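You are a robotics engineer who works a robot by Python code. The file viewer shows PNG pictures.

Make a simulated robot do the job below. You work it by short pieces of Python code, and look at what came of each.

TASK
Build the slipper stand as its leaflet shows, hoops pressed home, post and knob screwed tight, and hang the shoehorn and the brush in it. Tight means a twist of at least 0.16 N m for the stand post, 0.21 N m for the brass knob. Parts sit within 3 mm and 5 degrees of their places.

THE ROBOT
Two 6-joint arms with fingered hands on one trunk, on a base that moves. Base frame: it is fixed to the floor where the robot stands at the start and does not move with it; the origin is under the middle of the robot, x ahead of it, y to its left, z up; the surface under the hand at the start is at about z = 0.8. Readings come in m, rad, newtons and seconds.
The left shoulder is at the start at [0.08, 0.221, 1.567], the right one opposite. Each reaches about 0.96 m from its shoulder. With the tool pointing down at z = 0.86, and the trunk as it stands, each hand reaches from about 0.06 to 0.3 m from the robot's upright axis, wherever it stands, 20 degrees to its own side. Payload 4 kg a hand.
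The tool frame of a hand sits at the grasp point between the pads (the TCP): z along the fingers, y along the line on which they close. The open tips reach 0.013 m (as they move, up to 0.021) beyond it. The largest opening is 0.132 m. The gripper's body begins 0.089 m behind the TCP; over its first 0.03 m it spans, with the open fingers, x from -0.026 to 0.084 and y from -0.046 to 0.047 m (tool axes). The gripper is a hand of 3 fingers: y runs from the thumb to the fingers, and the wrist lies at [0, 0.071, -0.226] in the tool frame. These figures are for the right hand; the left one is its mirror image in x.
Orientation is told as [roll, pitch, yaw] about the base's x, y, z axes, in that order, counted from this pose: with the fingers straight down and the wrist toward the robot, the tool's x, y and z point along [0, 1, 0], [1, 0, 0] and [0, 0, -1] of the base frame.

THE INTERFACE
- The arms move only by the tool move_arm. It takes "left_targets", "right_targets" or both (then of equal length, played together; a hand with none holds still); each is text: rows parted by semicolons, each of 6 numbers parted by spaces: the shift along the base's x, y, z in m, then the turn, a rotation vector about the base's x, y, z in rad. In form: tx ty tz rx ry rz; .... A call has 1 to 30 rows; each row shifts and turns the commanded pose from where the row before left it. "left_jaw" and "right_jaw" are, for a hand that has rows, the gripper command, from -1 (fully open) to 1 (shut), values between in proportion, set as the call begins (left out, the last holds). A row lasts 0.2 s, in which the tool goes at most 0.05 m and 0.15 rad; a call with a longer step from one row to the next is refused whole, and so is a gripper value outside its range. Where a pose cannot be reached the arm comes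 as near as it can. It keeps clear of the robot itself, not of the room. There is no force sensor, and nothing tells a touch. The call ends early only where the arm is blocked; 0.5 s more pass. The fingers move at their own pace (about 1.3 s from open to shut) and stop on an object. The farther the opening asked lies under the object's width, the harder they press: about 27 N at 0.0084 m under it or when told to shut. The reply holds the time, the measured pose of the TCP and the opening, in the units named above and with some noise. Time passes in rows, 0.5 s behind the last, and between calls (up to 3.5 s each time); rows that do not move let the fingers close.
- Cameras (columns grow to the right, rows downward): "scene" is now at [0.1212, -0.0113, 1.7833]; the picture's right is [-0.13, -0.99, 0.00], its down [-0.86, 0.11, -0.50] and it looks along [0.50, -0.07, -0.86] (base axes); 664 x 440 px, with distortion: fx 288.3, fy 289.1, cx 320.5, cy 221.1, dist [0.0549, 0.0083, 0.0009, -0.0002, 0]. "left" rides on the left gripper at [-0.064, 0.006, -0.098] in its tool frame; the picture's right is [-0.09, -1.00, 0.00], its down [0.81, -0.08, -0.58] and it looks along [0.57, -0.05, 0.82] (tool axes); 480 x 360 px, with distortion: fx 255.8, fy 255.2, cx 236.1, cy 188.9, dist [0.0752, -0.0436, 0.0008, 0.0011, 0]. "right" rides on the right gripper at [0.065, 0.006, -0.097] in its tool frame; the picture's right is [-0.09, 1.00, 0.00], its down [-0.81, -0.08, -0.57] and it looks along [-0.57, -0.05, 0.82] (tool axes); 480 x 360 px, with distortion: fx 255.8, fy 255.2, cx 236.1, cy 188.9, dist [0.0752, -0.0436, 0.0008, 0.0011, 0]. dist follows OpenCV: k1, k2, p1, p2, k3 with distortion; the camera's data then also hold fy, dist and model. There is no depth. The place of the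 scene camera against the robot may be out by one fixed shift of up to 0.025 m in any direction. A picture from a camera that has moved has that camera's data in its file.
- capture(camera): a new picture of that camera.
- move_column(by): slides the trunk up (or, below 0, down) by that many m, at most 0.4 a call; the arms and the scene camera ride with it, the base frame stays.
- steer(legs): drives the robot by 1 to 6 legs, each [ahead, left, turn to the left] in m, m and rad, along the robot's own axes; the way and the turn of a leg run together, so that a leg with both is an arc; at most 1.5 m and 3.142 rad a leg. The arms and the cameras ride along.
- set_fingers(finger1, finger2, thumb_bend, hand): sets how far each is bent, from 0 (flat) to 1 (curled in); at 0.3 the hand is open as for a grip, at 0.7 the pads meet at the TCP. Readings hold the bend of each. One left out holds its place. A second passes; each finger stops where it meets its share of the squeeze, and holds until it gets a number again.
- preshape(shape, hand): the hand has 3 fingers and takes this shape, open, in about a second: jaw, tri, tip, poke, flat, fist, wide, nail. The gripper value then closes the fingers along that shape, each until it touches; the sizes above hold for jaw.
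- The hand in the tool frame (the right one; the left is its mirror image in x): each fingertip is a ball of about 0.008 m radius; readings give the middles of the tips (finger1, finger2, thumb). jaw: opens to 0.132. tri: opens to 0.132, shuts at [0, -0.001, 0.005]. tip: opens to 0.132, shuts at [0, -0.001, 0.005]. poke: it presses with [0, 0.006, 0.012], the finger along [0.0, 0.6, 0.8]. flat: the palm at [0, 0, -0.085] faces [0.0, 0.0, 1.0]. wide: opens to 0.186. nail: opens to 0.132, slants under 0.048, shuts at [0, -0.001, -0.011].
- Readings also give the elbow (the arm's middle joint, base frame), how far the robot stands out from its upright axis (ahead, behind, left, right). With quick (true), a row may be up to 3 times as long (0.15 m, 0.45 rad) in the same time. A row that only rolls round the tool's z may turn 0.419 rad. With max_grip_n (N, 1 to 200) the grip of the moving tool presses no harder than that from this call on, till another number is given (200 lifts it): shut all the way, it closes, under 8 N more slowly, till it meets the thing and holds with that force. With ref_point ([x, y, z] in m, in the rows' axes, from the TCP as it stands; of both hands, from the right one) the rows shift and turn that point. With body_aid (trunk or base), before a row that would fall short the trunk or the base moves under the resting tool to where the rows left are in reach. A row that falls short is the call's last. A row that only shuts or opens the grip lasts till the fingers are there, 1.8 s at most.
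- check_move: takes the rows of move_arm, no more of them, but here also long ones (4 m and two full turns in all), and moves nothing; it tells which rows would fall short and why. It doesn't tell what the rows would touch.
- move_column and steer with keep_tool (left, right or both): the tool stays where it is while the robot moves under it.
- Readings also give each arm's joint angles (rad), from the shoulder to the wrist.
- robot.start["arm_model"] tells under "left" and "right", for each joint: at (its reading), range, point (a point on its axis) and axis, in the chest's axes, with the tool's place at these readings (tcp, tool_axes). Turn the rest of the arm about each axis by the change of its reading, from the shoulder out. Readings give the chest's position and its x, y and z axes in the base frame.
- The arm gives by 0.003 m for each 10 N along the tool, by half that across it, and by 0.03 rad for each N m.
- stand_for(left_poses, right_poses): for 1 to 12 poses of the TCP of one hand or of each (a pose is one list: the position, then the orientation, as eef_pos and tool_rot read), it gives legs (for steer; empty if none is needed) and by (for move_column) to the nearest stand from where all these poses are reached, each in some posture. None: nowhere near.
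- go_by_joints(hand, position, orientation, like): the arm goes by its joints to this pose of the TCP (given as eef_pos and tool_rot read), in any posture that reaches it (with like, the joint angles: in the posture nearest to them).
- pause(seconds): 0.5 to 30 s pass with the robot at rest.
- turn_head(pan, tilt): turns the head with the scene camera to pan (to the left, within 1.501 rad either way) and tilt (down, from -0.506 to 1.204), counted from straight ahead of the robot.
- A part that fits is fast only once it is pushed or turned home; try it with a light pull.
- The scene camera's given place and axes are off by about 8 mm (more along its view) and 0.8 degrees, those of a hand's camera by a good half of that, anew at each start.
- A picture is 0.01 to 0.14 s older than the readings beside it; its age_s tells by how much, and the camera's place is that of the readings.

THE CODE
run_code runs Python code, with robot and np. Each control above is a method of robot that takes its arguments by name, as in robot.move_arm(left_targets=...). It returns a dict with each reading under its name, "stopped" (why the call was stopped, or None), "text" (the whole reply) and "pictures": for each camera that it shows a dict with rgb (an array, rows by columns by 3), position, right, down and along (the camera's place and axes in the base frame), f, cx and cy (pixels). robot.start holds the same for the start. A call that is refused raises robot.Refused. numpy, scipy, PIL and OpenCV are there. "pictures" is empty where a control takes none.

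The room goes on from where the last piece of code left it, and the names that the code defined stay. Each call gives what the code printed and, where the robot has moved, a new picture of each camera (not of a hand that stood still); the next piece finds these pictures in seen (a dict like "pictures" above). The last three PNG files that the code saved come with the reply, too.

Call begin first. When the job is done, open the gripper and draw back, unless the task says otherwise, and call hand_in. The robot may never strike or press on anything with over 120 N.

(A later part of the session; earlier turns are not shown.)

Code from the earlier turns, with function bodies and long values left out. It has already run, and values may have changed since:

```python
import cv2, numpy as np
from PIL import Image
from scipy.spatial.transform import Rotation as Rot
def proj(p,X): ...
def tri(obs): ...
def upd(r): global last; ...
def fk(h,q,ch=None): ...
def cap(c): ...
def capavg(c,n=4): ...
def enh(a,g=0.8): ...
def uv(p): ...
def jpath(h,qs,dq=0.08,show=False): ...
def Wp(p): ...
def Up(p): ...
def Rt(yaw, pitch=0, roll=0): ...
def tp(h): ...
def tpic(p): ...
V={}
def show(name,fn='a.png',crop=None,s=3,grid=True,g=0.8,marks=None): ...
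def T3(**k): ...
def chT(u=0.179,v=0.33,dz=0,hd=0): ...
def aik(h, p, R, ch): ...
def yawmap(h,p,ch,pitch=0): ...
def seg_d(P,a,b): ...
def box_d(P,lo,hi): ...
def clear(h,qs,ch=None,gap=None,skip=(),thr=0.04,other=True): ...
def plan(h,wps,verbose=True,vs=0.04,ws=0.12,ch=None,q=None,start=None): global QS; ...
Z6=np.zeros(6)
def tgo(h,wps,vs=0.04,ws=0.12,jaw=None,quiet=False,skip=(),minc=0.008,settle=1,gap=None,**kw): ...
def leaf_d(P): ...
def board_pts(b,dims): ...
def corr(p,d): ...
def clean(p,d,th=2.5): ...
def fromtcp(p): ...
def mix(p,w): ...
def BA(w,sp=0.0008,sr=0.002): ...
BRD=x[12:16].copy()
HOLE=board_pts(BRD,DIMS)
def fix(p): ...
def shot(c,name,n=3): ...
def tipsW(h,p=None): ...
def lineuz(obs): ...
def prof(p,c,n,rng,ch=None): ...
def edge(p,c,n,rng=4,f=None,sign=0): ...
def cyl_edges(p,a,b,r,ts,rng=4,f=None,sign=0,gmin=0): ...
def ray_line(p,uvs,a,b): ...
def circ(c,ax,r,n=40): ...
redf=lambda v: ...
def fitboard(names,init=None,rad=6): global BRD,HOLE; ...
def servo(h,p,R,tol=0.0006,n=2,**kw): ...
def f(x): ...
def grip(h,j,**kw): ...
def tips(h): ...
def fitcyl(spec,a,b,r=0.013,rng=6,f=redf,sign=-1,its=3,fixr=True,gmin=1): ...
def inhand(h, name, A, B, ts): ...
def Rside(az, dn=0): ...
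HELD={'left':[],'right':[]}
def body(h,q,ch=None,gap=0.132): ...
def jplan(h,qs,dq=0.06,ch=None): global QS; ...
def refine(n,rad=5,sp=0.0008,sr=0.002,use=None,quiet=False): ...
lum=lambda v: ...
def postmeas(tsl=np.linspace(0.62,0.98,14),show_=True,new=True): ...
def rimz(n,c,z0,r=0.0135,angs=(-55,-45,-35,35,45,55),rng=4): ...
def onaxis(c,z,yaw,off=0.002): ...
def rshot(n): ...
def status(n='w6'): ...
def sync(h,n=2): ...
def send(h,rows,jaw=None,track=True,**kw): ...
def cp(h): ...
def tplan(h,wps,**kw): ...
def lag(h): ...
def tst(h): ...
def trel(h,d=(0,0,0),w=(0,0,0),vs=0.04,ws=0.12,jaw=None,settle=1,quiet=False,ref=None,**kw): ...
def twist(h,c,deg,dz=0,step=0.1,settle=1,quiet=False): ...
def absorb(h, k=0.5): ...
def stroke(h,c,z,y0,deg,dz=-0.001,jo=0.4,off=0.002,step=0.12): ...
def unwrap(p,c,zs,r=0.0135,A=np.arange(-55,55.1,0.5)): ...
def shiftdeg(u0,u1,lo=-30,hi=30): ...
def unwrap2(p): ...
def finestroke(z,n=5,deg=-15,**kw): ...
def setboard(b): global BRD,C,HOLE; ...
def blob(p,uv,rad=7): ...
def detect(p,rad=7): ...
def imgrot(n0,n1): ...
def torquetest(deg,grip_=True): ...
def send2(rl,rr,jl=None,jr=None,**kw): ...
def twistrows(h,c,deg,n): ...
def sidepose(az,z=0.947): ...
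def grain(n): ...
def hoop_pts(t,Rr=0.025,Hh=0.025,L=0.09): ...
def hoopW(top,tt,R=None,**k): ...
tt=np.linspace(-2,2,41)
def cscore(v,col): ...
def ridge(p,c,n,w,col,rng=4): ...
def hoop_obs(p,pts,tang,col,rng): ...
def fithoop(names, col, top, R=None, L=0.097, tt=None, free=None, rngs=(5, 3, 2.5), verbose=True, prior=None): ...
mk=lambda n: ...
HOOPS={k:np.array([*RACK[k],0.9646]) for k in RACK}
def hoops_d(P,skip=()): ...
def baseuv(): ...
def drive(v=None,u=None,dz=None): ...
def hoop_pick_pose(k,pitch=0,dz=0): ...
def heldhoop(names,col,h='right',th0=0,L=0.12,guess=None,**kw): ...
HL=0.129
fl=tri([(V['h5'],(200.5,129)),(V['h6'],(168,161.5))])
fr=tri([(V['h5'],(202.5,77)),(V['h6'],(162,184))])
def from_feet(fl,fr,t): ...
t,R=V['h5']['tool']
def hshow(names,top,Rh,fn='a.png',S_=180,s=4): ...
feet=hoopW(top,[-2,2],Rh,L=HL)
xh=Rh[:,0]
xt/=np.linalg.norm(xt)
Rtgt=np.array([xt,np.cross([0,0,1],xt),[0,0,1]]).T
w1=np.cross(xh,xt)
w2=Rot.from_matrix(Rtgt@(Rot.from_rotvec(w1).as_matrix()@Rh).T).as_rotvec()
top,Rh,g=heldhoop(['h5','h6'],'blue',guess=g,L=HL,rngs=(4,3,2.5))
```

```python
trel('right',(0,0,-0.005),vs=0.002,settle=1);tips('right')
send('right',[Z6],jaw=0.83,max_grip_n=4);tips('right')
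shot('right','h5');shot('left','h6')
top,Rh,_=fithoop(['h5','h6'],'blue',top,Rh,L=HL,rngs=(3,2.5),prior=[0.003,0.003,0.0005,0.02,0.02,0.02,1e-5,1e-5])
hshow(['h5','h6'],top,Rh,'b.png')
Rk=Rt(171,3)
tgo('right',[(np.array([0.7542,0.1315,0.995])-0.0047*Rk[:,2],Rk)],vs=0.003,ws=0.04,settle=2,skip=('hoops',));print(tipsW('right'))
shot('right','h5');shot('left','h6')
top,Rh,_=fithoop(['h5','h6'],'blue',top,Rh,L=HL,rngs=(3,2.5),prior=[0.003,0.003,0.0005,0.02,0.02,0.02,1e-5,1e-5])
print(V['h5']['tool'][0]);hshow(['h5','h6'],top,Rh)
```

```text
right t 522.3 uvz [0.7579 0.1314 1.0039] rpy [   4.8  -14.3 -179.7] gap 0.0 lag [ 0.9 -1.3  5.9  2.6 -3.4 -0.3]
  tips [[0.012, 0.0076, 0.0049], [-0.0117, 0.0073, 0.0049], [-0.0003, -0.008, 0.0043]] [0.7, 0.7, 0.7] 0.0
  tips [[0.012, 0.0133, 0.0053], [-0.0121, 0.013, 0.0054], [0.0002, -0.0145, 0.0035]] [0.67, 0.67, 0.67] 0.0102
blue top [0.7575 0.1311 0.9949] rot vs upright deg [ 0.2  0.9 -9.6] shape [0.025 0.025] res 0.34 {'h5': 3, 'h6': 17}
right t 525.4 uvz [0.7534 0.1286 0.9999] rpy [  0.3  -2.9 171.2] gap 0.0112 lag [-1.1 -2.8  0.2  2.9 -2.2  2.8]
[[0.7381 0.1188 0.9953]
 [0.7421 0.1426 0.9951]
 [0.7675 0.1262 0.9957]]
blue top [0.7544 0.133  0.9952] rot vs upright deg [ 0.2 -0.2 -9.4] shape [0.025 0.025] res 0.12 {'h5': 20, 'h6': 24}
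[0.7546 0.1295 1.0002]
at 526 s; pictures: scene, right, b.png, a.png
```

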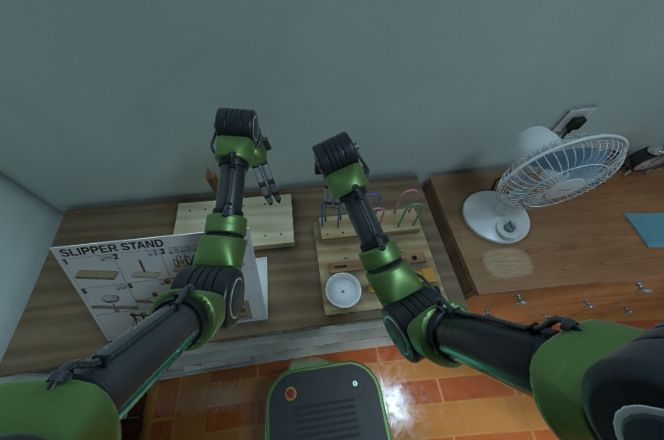

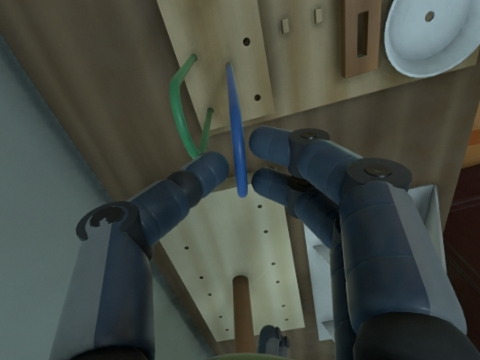

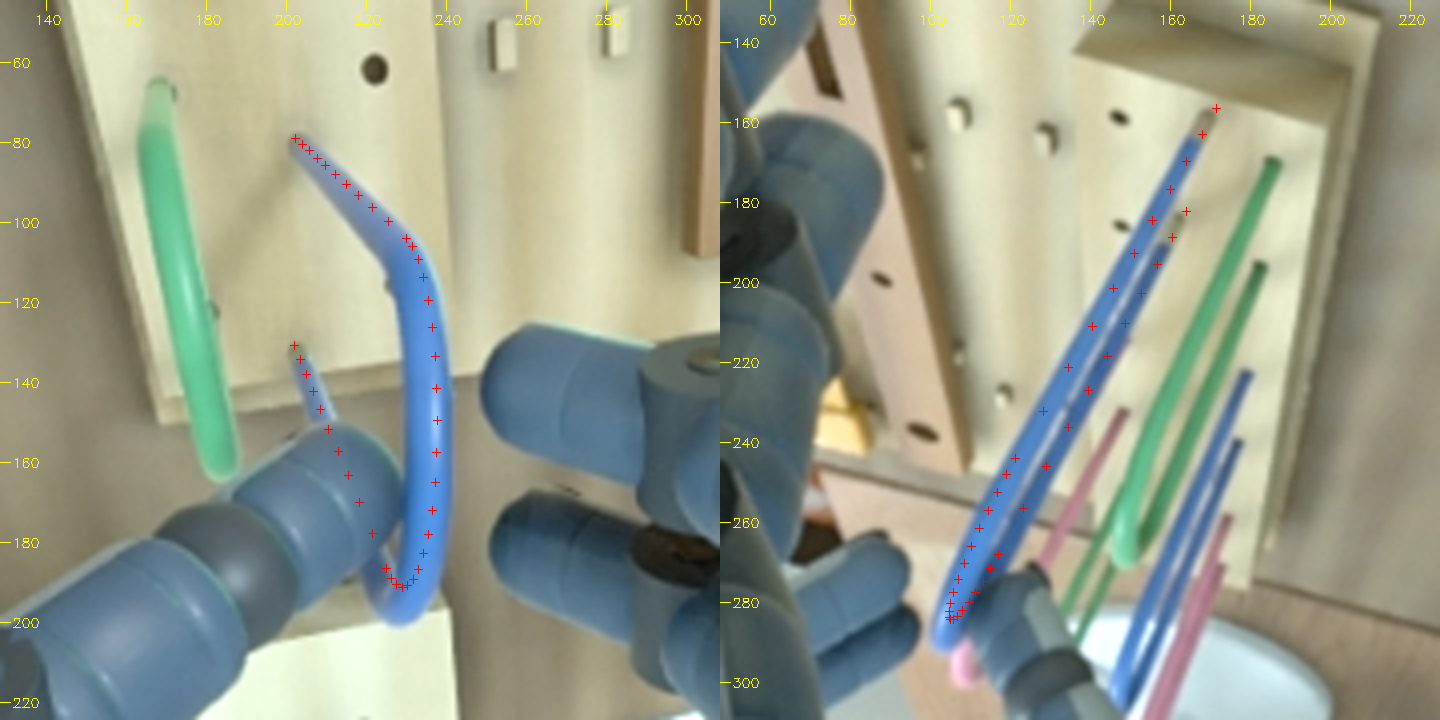

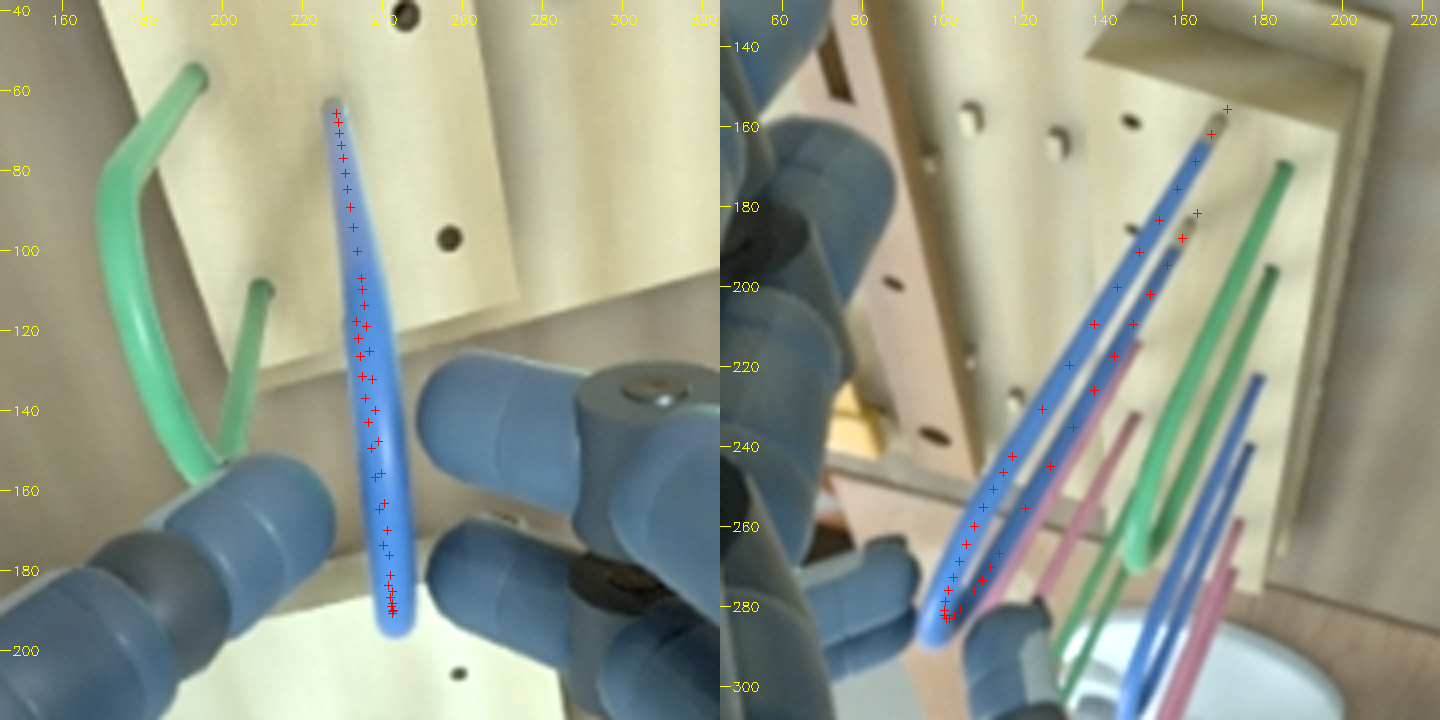

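```python
HL=0.133
top,Rh,_=fithoop(['h5','h6'],'blue',top+[0,0,0.004],Rh,L=HL,rngs=(3,2.5),prior=[0.003,0.003,0.003,0.02,0.02,0.02,1e-5,1e-5]);print(hoopW(top,[-2,2],Rh,L=HL))
for f_,t_ in((0.74,0.55),(0.78,0.58),(0.82,0.58),(0.86,0.58)):
    upd(robot.set_fingers(finger1=f_,finger2=f_,thumb_bend=t_,hand='left'));send('left',[Z6]);print(f_,t_);tips('left')
    shot('left','f%.2f'%f_,1)
Image.fromarray(np.hstack([show('f%.2f'%f_,None,(80,80,380,280),2) for f_ in(0.74,0.78,0.86)])).save('a.png')
send('left',[Z6],jaw=-1)
```

```text
blue top [0.7538 0.1316 0.9952] rot vs upright deg [ 0.8 -0.4 -9.1] shape [0.025 0.025] res 0.09 {'h5': 21, 'h6': 24}
[[0.7511 0.1089 0.8369]
 [0.759  0.1583 0.8376]]
0.74 0.55
  tips [[-0.0119, 0.0017, 0.0], [0.0125, 0.0017, 0.0011], [-0.0002, -0.0334, 0.0044]] [0.74, 0.74, 0.55] 0.022
0.78 0.58
  tips [[-0.0121, -0.0067, -0.0065], [0.0123, -0.0056, -0.006], [0.0002, -0.0306, 0.0039]] [0.78, 0.78, 0.57] 0.0148
0.82 0.58
  tips [[-0.0119, -0.0108, -0.0122], [0.0121, -0.0119, -0.0109], [0.0002, -0.0306, 0.0039]] [0.82, 0.82, 0.57] 0.013
0.86 0.58
  tips [[-0.0119, -0.0144, -0.019], [0.0127, -0.0149, -0.0186], [0.0002, -0.0306, 0.0039]] [0.86, 0.86, 0.57] 0.015
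at 532 s; pictures: scene, left, a.png
```

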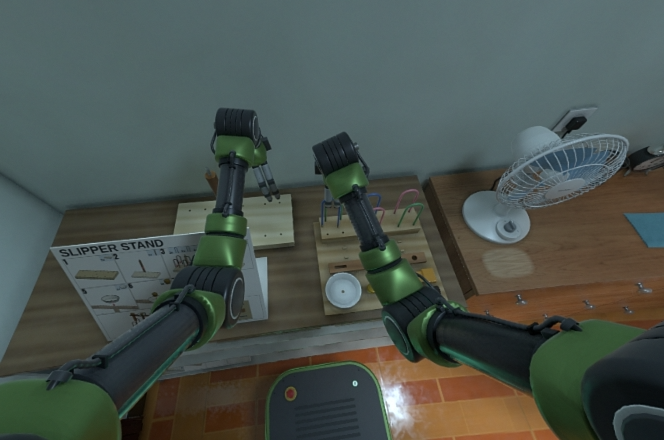

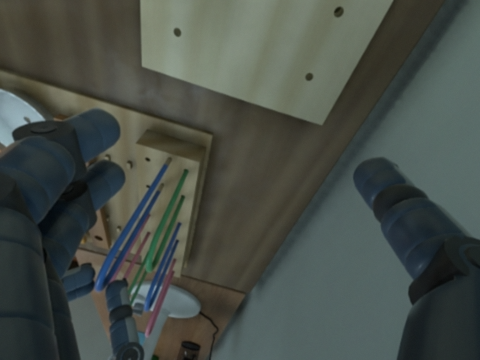

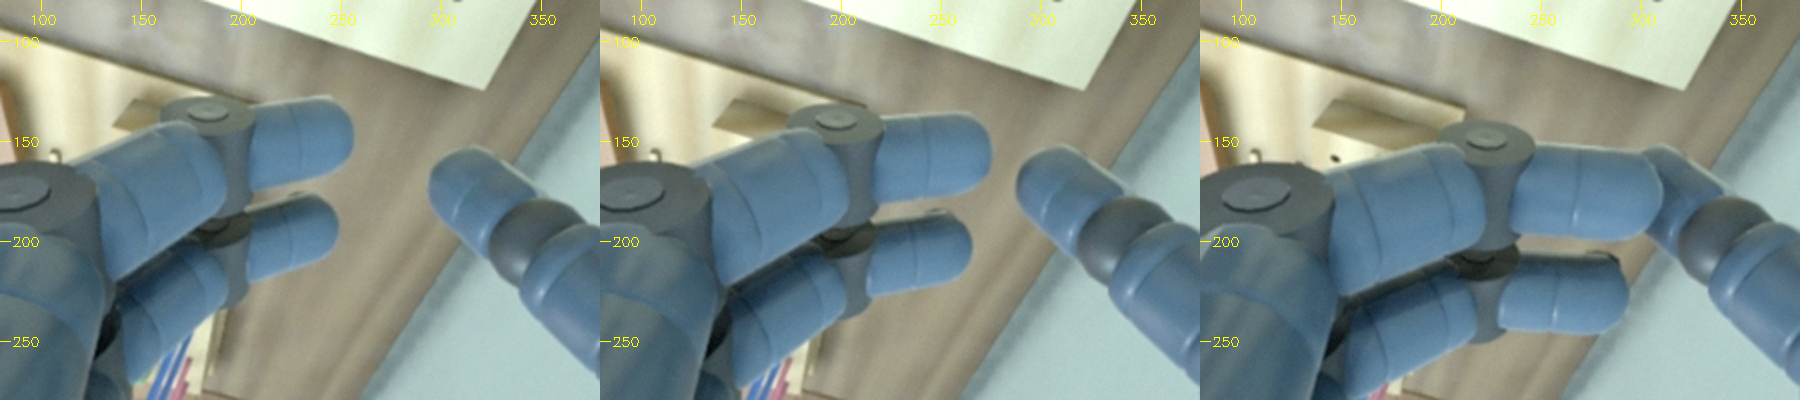

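```python
def sf(h,f,t):
    upd(robot.set_fingers(finger1=f,finger2=f,thumb_bend=t,hand=h));send(h,[Z6]);tips(h)
trel('right',(-0.003,0.0022,-0.0185),vs=0.004,settle=2);print(tipsW('right'))
shot('right','h5');shot('left','h6');A_=np.hstack([show('h5',None,(150,40,330,260),3),show('h6',None,(40,130,220,350),3)])
sf('right',0.74,0.66)
shot('right','h5');shot('left','h6');B_=np.hstack([show('h5',None,(150,40,330,260),3),show('h6',None,(40,130,220,350),3)])
Image.fromarray(np.vstack([A_,B_])).save('a.png')
```

```text
right t 534.4 uvz [0.7513 0.1317 0.9813] rpy [  0.3  -2.9 171.2] gap 0.0112 lag [-0.2 -2.   0.1  2.9 -2.2  2.8]
[[0.736  0.1219 0.9767]
 [0.74   0.1456 0.9765]
 [0.7654 0.1293 0.9771]]
  tips [[0.0116, 0.0022, 0.0013], [-0.0123, 0.0001, -0.0007], [0.0001, -0.0155, 0.0043]] [0.74, 0.74, 0.66] 0.0061
at 536 s; pictures: scene, right, left, a.png
```

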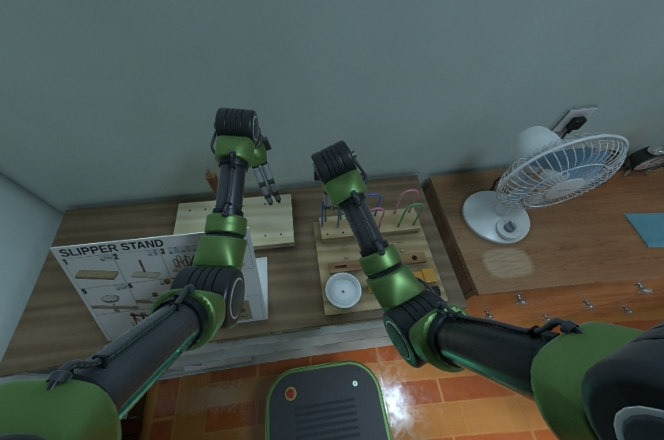

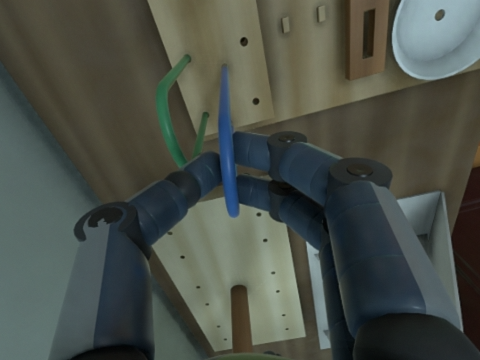

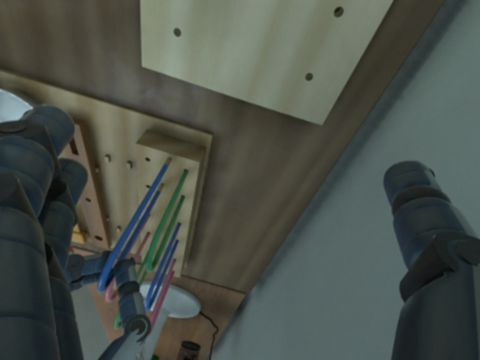

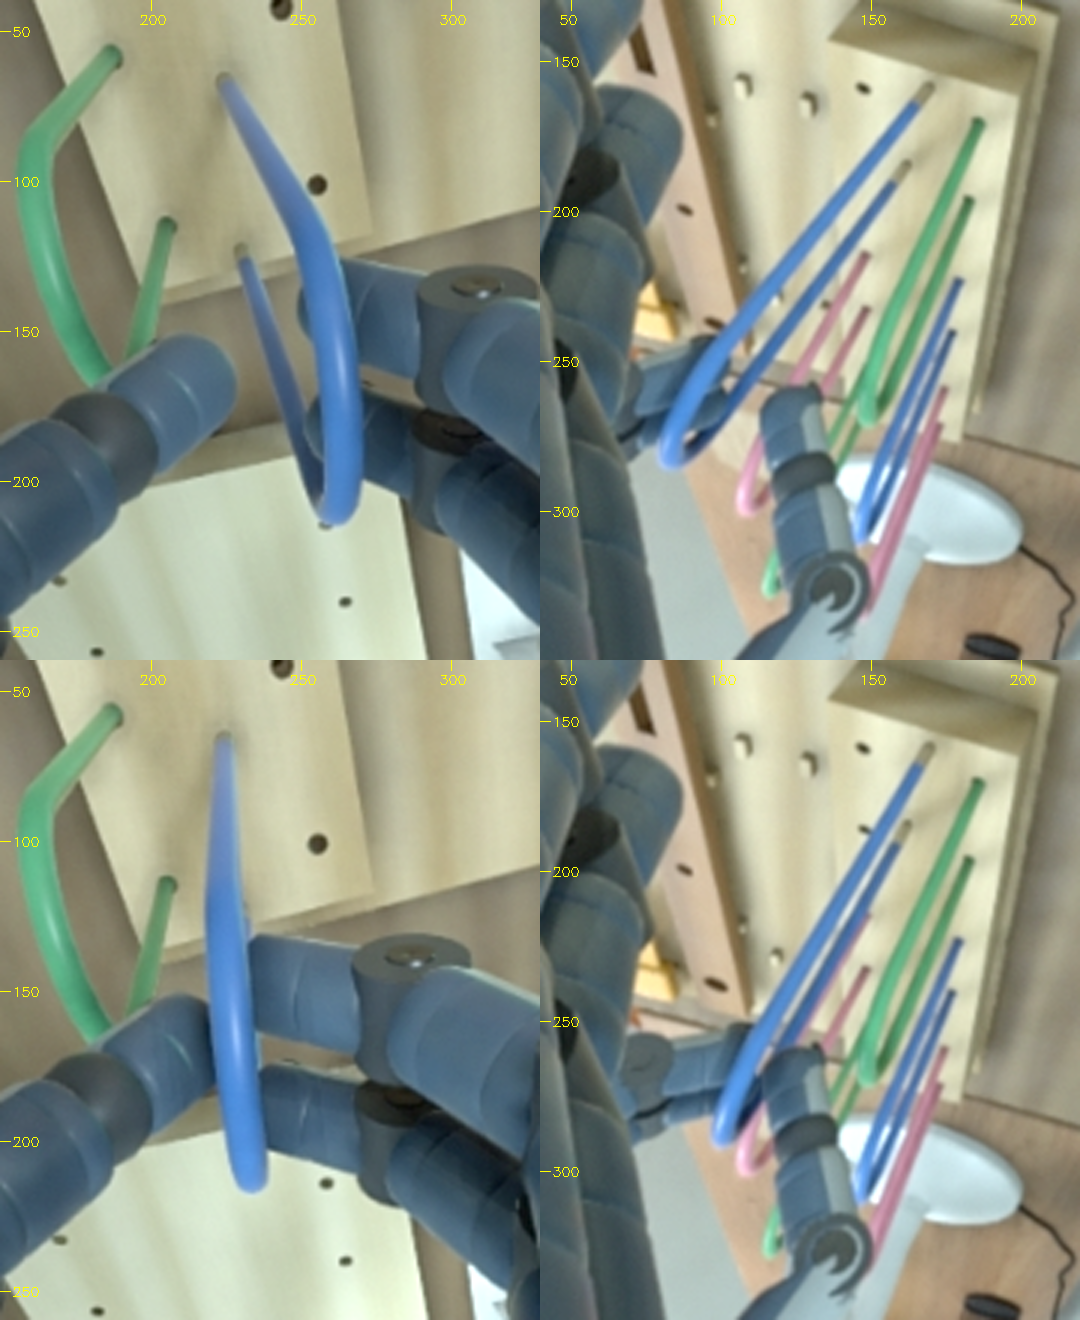

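```python
top,Rh,_=fithoop(['h5','h6'],'blue',np.array([0.755,0.1316,0.998]),Rh,L=HL,rngs=(4,3,2.5),prior=[0.003,0.003,0.003,0.02,0.02,0.02,1e-5,1e-5]);print(hoopW(top,[-2,2],Rh,L=HL))
trel('right',(-0.002,0,-0.012),vs=0.003,settle=2);print(tipsW('right'))
shot('right','h5');shot('left','h6');A_=np.hstack([show('h5',None,(150,40,330,260),3),show('h6',None,(40,130,220,350),3)])
sf('right',0.78,0.65)
shot('right','h5');shot('left','h6');B_=np.hstack([show('h5',None,(150,40,330,260),3),show('h6',None,(40,130,220,350),3)])
Image.fromarray(np.vstack([A_,B_])).save('a.png');print(tipsW('right'))
```

```text
blue top [0.7573 0.1347 0.9948] rot vs upright deg [ 1.4  0.5 -9.3] shape [0.025 0.025] res 0.17 {'h5': 24, 'h6': 18}
[[0.7523 0.114  0.8363]
 [0.7604 0.1633 0.8375]]
right t 537.9 uvz [0.7494 0.1319 0.9693] rpy [  0.3  -2.9 171.2] gap 0.0055 lag [-0.  -1.8  0.1  2.9 -2.2  2.8]
[[0.7469 0.1205 0.9682]
 [0.7513 0.1441 0.9699]
 [0.7645 0.1294 0.9642]]
  tips [[0.012, -0.0056, -0.006], [-0.0114, -0.0064, -0.0058], [0.0003, -0.0173, 0.0045]] [0.78, 0.78, 0.65] 0.0035
[[0.7535 0.1192 0.975 ]
 [0.7579 0.1422 0.9746]
 [0.7663 0.129  0.9638]]
at 541 s; pictures: scene, right, a.png
```

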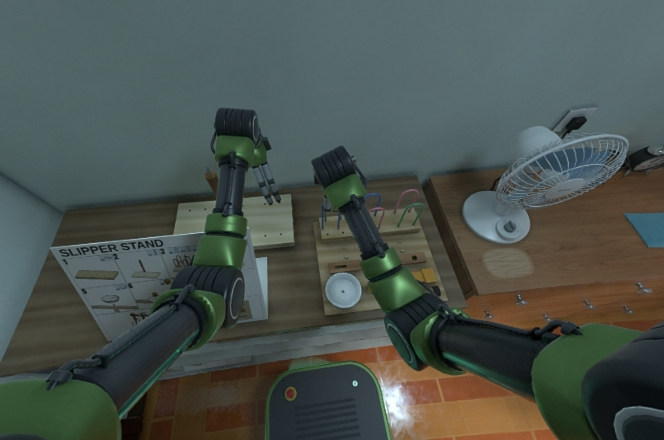

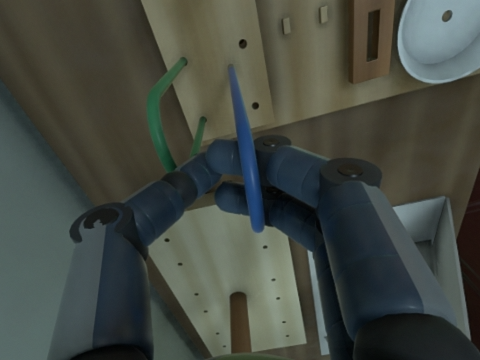

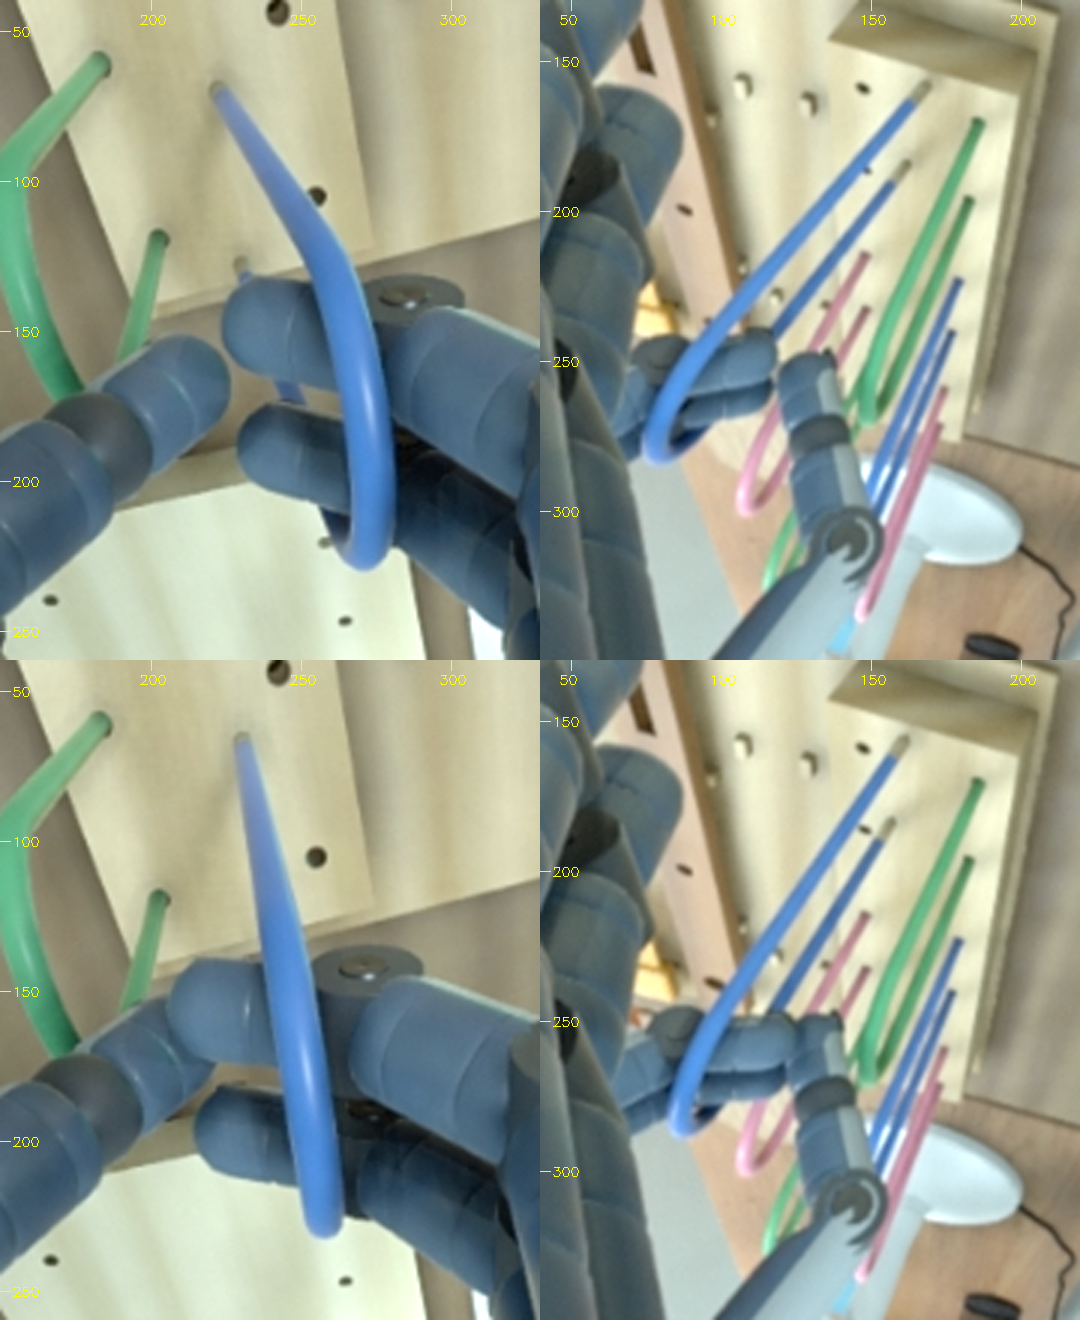

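```python
trel('right',(0,0,0.015),vs=0.003,settle=5);tips('right')
ims=[]
for i in range(3):
    shot('right','h5',1);shot('left','h6',1);ims.append(show('h6',None,(60,130,200,330),3));send('right',[Z6]*2)
shot('right','h5');shot('left','h6')
Image.fromarray(np.hstack(ims+[show('h5',None,(160,40,320,240),3)])).save('a.png')
```

```text
right t 543.6 uvz [0.7496 0.1331 0.985 ] rpy [  0.3  -2.9 171.2] gap 0.0043 lag [ 0.2 -0.6  0.8  2.9 -2.2  2.8]
  tips [[0.0119, -0.0047, -0.0067], [-0.0114, -0.0064, -0.0058], [0.0003, -0.0173, 0.0045]] [0.78, 0.78, 0.65] 0.0043
at 546 s; pictures: scene, right, a.png
```

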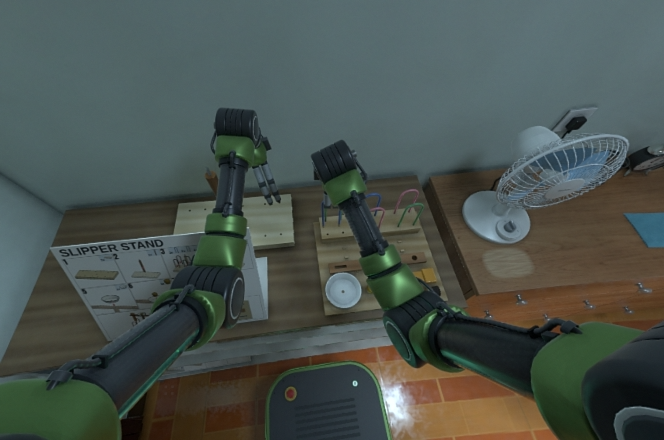

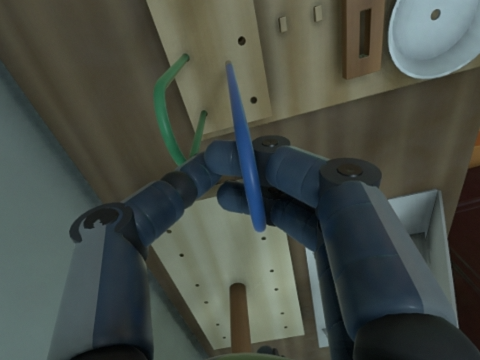

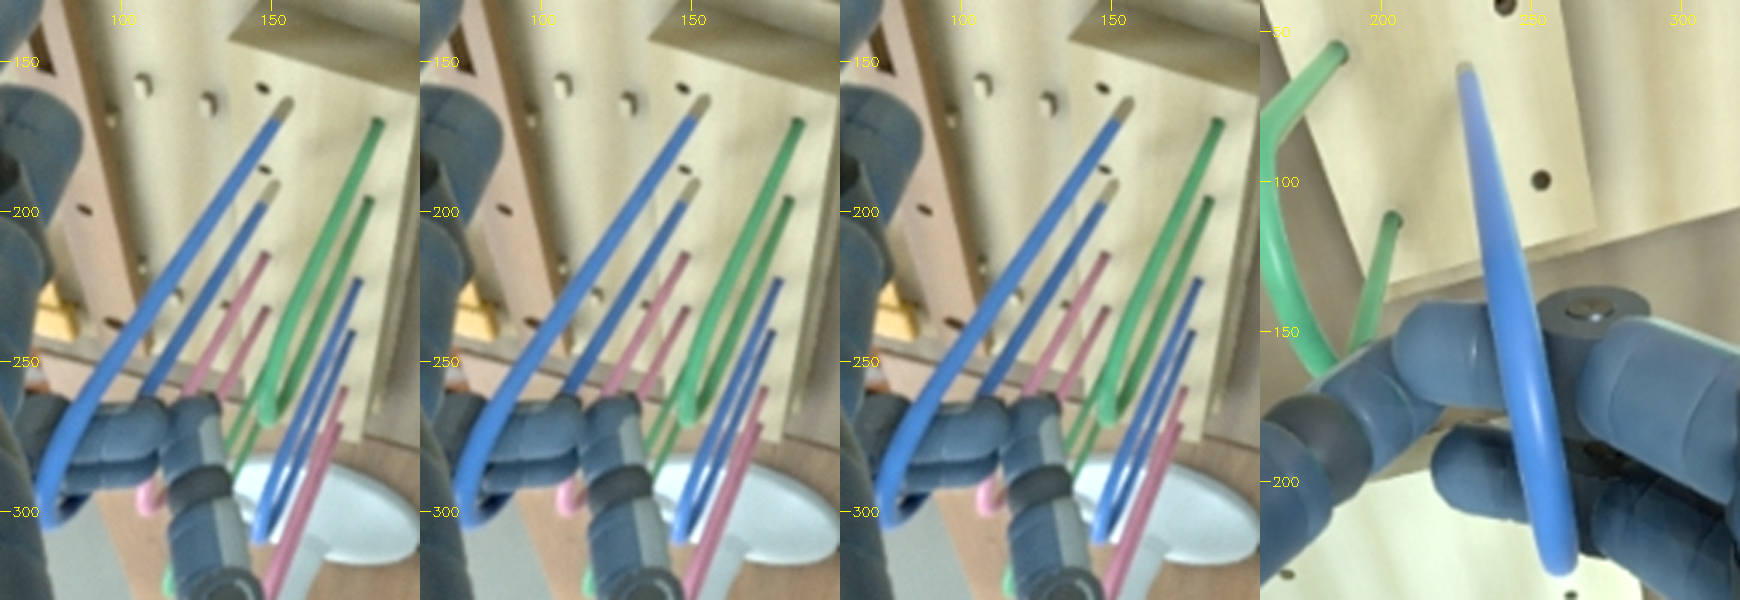

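```python
tgo('right',[([0.74,0.14,1.04],Rt(171,3)),([0.73,0.15,1.05],Rt(150,0))],vs=0.015,ws=0.06,settle=3)
tgo('left',[([0.82,0.32,1.05],Rt(-172,5,-25))],settle=2,minc=0.015)
shot('right','h5');shot('left','h6')
Image.fromarray(np.hstack([show('h5',None,s=2),show('h6',None,s=2)])).save('a.png')
```

```text
near {'hoops': (np.float64(0.026), 'finger', 0)}
right t 548.9 uvz [0.7297 0.1492 1.0498] rpy [  0.3  -0.1 150. ] gap 0.0046 lag [-0.3 -0.8 -0.2 -3.8  3.4 -0.7]
Traceback (most recent call last):
  File "code88", line 3, in <module>
    tgo('left',[([0.82,0.32,1.05],Rt(-172,5,-25))],settle=2,minc=0.015)
    ~~~^^^^^^^^^^^^^^^^^^^^^^^^^^^^^^^^^^^^^^^^^^^^^^^^^^^^^^^^^^^^^^^^
  File "code17", line 65, in tgo
    if any(v[0]<minc for v in cl.values()): raise RuntimeError('clearance %s'%cl)
                                            ^^^^^^^^^^^^^^^^^^^^^^^^^^^^^^^^^^^^^
RuntimeError: clearance {'post': (np.float64(-0.001), 'cam', 2)}
at 549 s; pictures: scene, right
```

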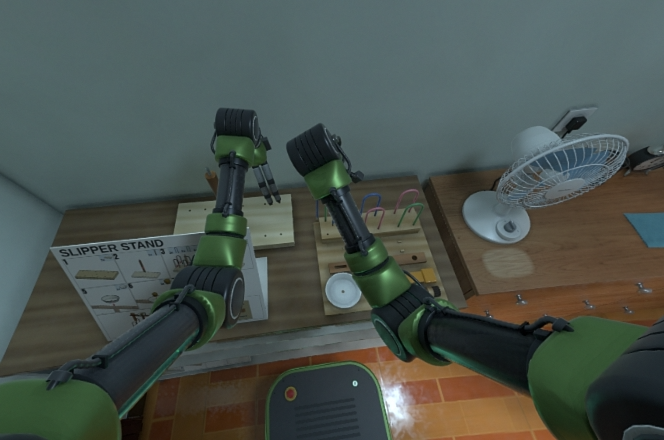

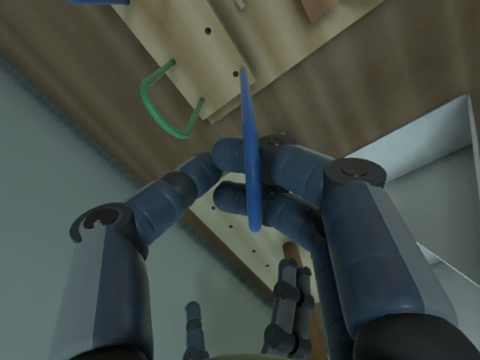

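```python
def hoop_held(h='right',y=0.008):
    HELD[h]=[([x,y,z],0.004) for x in(-0.025,0.025) for z in np.linspace(0,0.128,9)]
hoop_held()
wps=[([0.73,0.20,1.05],Rt(150,0)),([0.76,0.205,1.05],Rt(120,0)),([0.79,0.20,1.03],Rt(110,0)),([0.79,0.20,0.965],Rt(110,0))]
tplan('right',wps);tgo('right',wps,vs=0.015,ws=0.06,settle=4)
shot('right','h5');shot('left','h6')
Image.fromarray(np.hstack([show('h5',None,s=2),show('h6',None,s=2)])).save('a.png')
```

```text
plan rows 11 err 0.0000 margin 0.09 q [-0.494   0.5716  0.      1.1629 -0.7089 -1.7926 -1.5627] {'table': (np.float64(0.028), 'held', 10), 'rack': (np.float64(0.03), 'held', 10), 'hoops': (np.float64(0.038), 'finger', 10), 'board': (np.float64(0.032), 'held', 10), 'otherarm': (np.float64(-0.058), 'wrist', 9)}
Traceback (most recent call last):
  File "code89", line 6, in <module>
    tplan('right',wps);tgo('right',wps,vs=0.015,ws=0.06,settle=4)
                       ~~~^^^^^^^^^^^^^^^^^^^^^^^^^^^^^^^^^^^^^^^
  File "code17", line 65, in tgo
    if any(v[0]<minc for v in cl.values()): raise RuntimeError('clearance %s'%cl)
                                            ^^^^^^^^^^^^^^^^^^^^^^^^^^^^^^^^^^^^^
RuntimeError: clearance {'table': (np.float64(0.028), 'held', 20), 'rack': (np.float64(0.03), 'held', 20), 'hoops': (np.float64(0.038), 'finger', 20), 'board': (np.float64(0.032), 'held', 20), 'otherarm': (np.float64(-0.058), 'wrist', 17)}
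at 549 s; pictures: none, as the robot has not moved
```

```python
tgo('left',[([0.84,0.30,1.15],Rt(-165,0,-10)),([0.83,0.50,1.17],Rt(-150,0,-10)),([0.83,0.52,1.17],Rt(-150,0,-5))],minc=0.015)
drive(v=0.33)
OBSV=([0.835,0.60,0.92],Rt(-160,8,-12))
tgo('left',[([0.835,0.62,1.05],Rt(-155,5,-10)),OBSV],settle=2);absorb('left')
wps=[([0.78,0.30,1.02],Rt(140,0)),([0.78,0.31,0.99],Rt(125,0))]
tplan('right',wps);tgo('right',wps,vs=0.015,ws=0.06,settle=4);absorb('right')
shot('right','h5');shot('left','h6');refine('h5');refine('h6')
Image.fromarray(np.hstack([show('h5',None,s=2),show('h6',None,(80,180,260,360),4)])).save('a.png')
```

```text
near {'post': (np.float64(0.039), 'cam', 0)}
left t 552.0 uvz [0.8292 0.5204 1.1704] rpy [   4.5   -2.6 -150.3] gap 0.1314 lag [-0.8  0.4  0.4 -3.3  0.9 -3. ]
base [0.1827 0.3301 1.4683] heading 0.29
left t 558.2 uvz [0.8329 0.5987 0.92  ] rpy [   8.7  -11.5 -159.8] gap 0.1314 lag [-2.2 -1.2 -0.  -0.5 -2.9  4.6]
plan rows 5 err 0.0000 margin 0.29 q [-0.4874  0.4829  0.      1.3776 -0.7003 -1.7178 -1.8476] {'board': (np.float64(0.026), 'held', 4)}
near {'board': (np.float64(0.026), 'held', 9)}
right t 561.1 uvz [0.7793 0.309  0.9899] rpy [  0.2   0.1 125.2] gap 0.0047 lag [-0.7 -1.  -0.1 -3.3  1.3  3.6]
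h5 holes 6 shift [0.6 0.  0.5] [-1.3  0.   0.1] res 0.07
h6 holes 12 shift [ 0.1 -0.2  0.2] [-1.  -0.   0.3] res 0.14
at 561 s; pictures: scene, right, left, a.png
```

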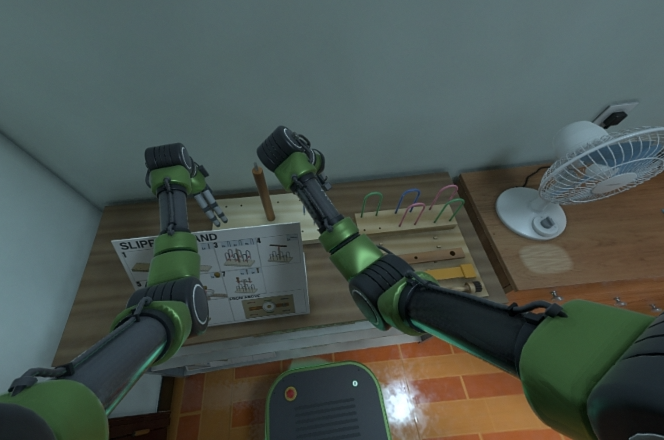

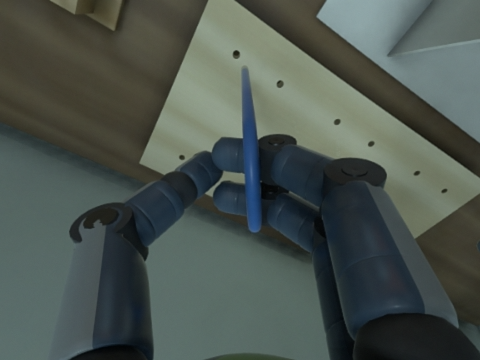

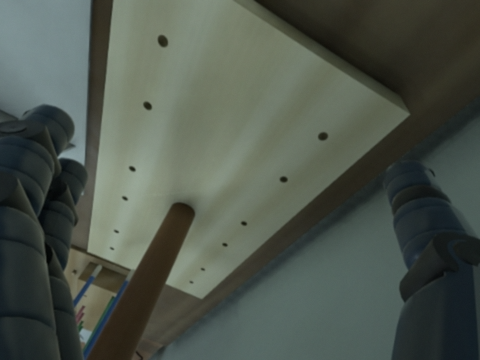

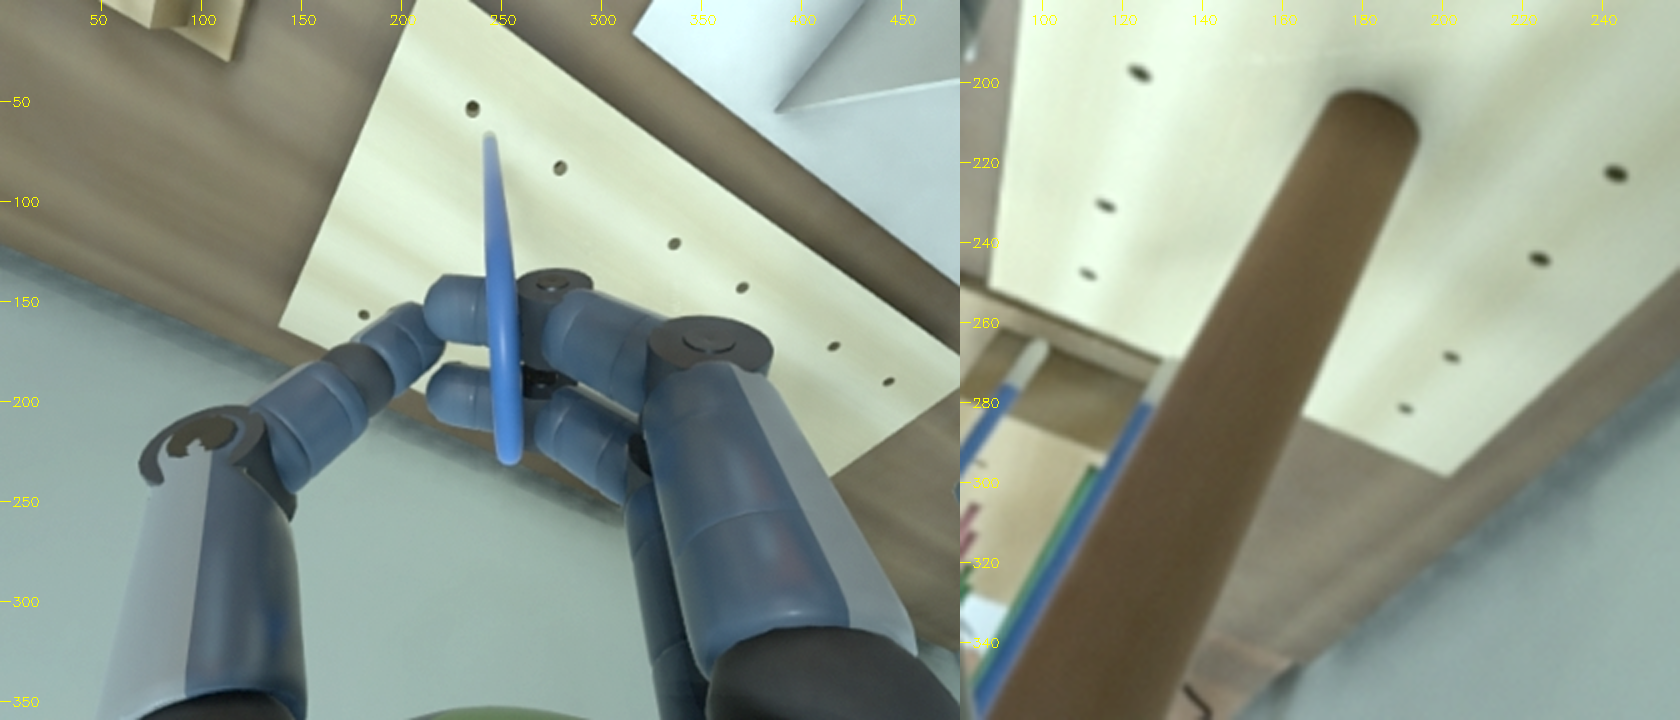

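```python
def site(row,i):
    return (HOLE[row+str(2*i)]+HOLE[row+str(2*i+1)])/2
YB=180+np.degrees(BRD[3])
def hook_pose(c,foot_z,pitch=0,y=0.009,drop=0.133):
    R=Rt(YB,pitch);return np.array([c[0],c[1],foot_z+drop])-y*R[:,1],R
S0=site('F',0)
tgo('right',[hook_pose(S0,BRD[2]+0.025),hook_pose(S0,BRD[2]+0.012)],vs=0.012,ws=0.06,settle=5);absorb('right')
shot('right','h5',4);shot('left','h6',4);refine('h5');refine('h6')
c5=proj(V['h5'],S0)[0].astype(int);c6=proj(V['h6'],S0)[0].astype(int)
Image.fromarray(np.hstack([show('h5',None,(c5[0]-45,c5[1]-45,c5[0]+45,c5[1]+55),8,marks=proj(V['h5'],[HOLE['F0'],HOLE['F1']])),show('h6',None,(c6[0]-55,c6[1]-25,c6[0]+45,c6[1]+75),8,marks=proj(V['h6'],[HOLE['F0'],HOLE['F1']]))])).save('a.png')
```

```text
near {'board': (np.float64(0.013), 'held', 17)}
right t 565.8 uvz [0.7641 0.3161 0.976 ] rpy [  0.1  -0.2 178.4] gap 0.0047 lag [-0.9 -0.7 -0.7 -0.9  3.1 -7.1]
h5 holes 5 shift [-0.2 -0.5  0.6] [ 0.4  1.2 -0.4] res 0.1
h6 holes 11 shift [ 0.1 -0.2  0.2] [-0.9  0.1  0.2] res 0.14
at 566 s; pictures: scene, right, a.png
```

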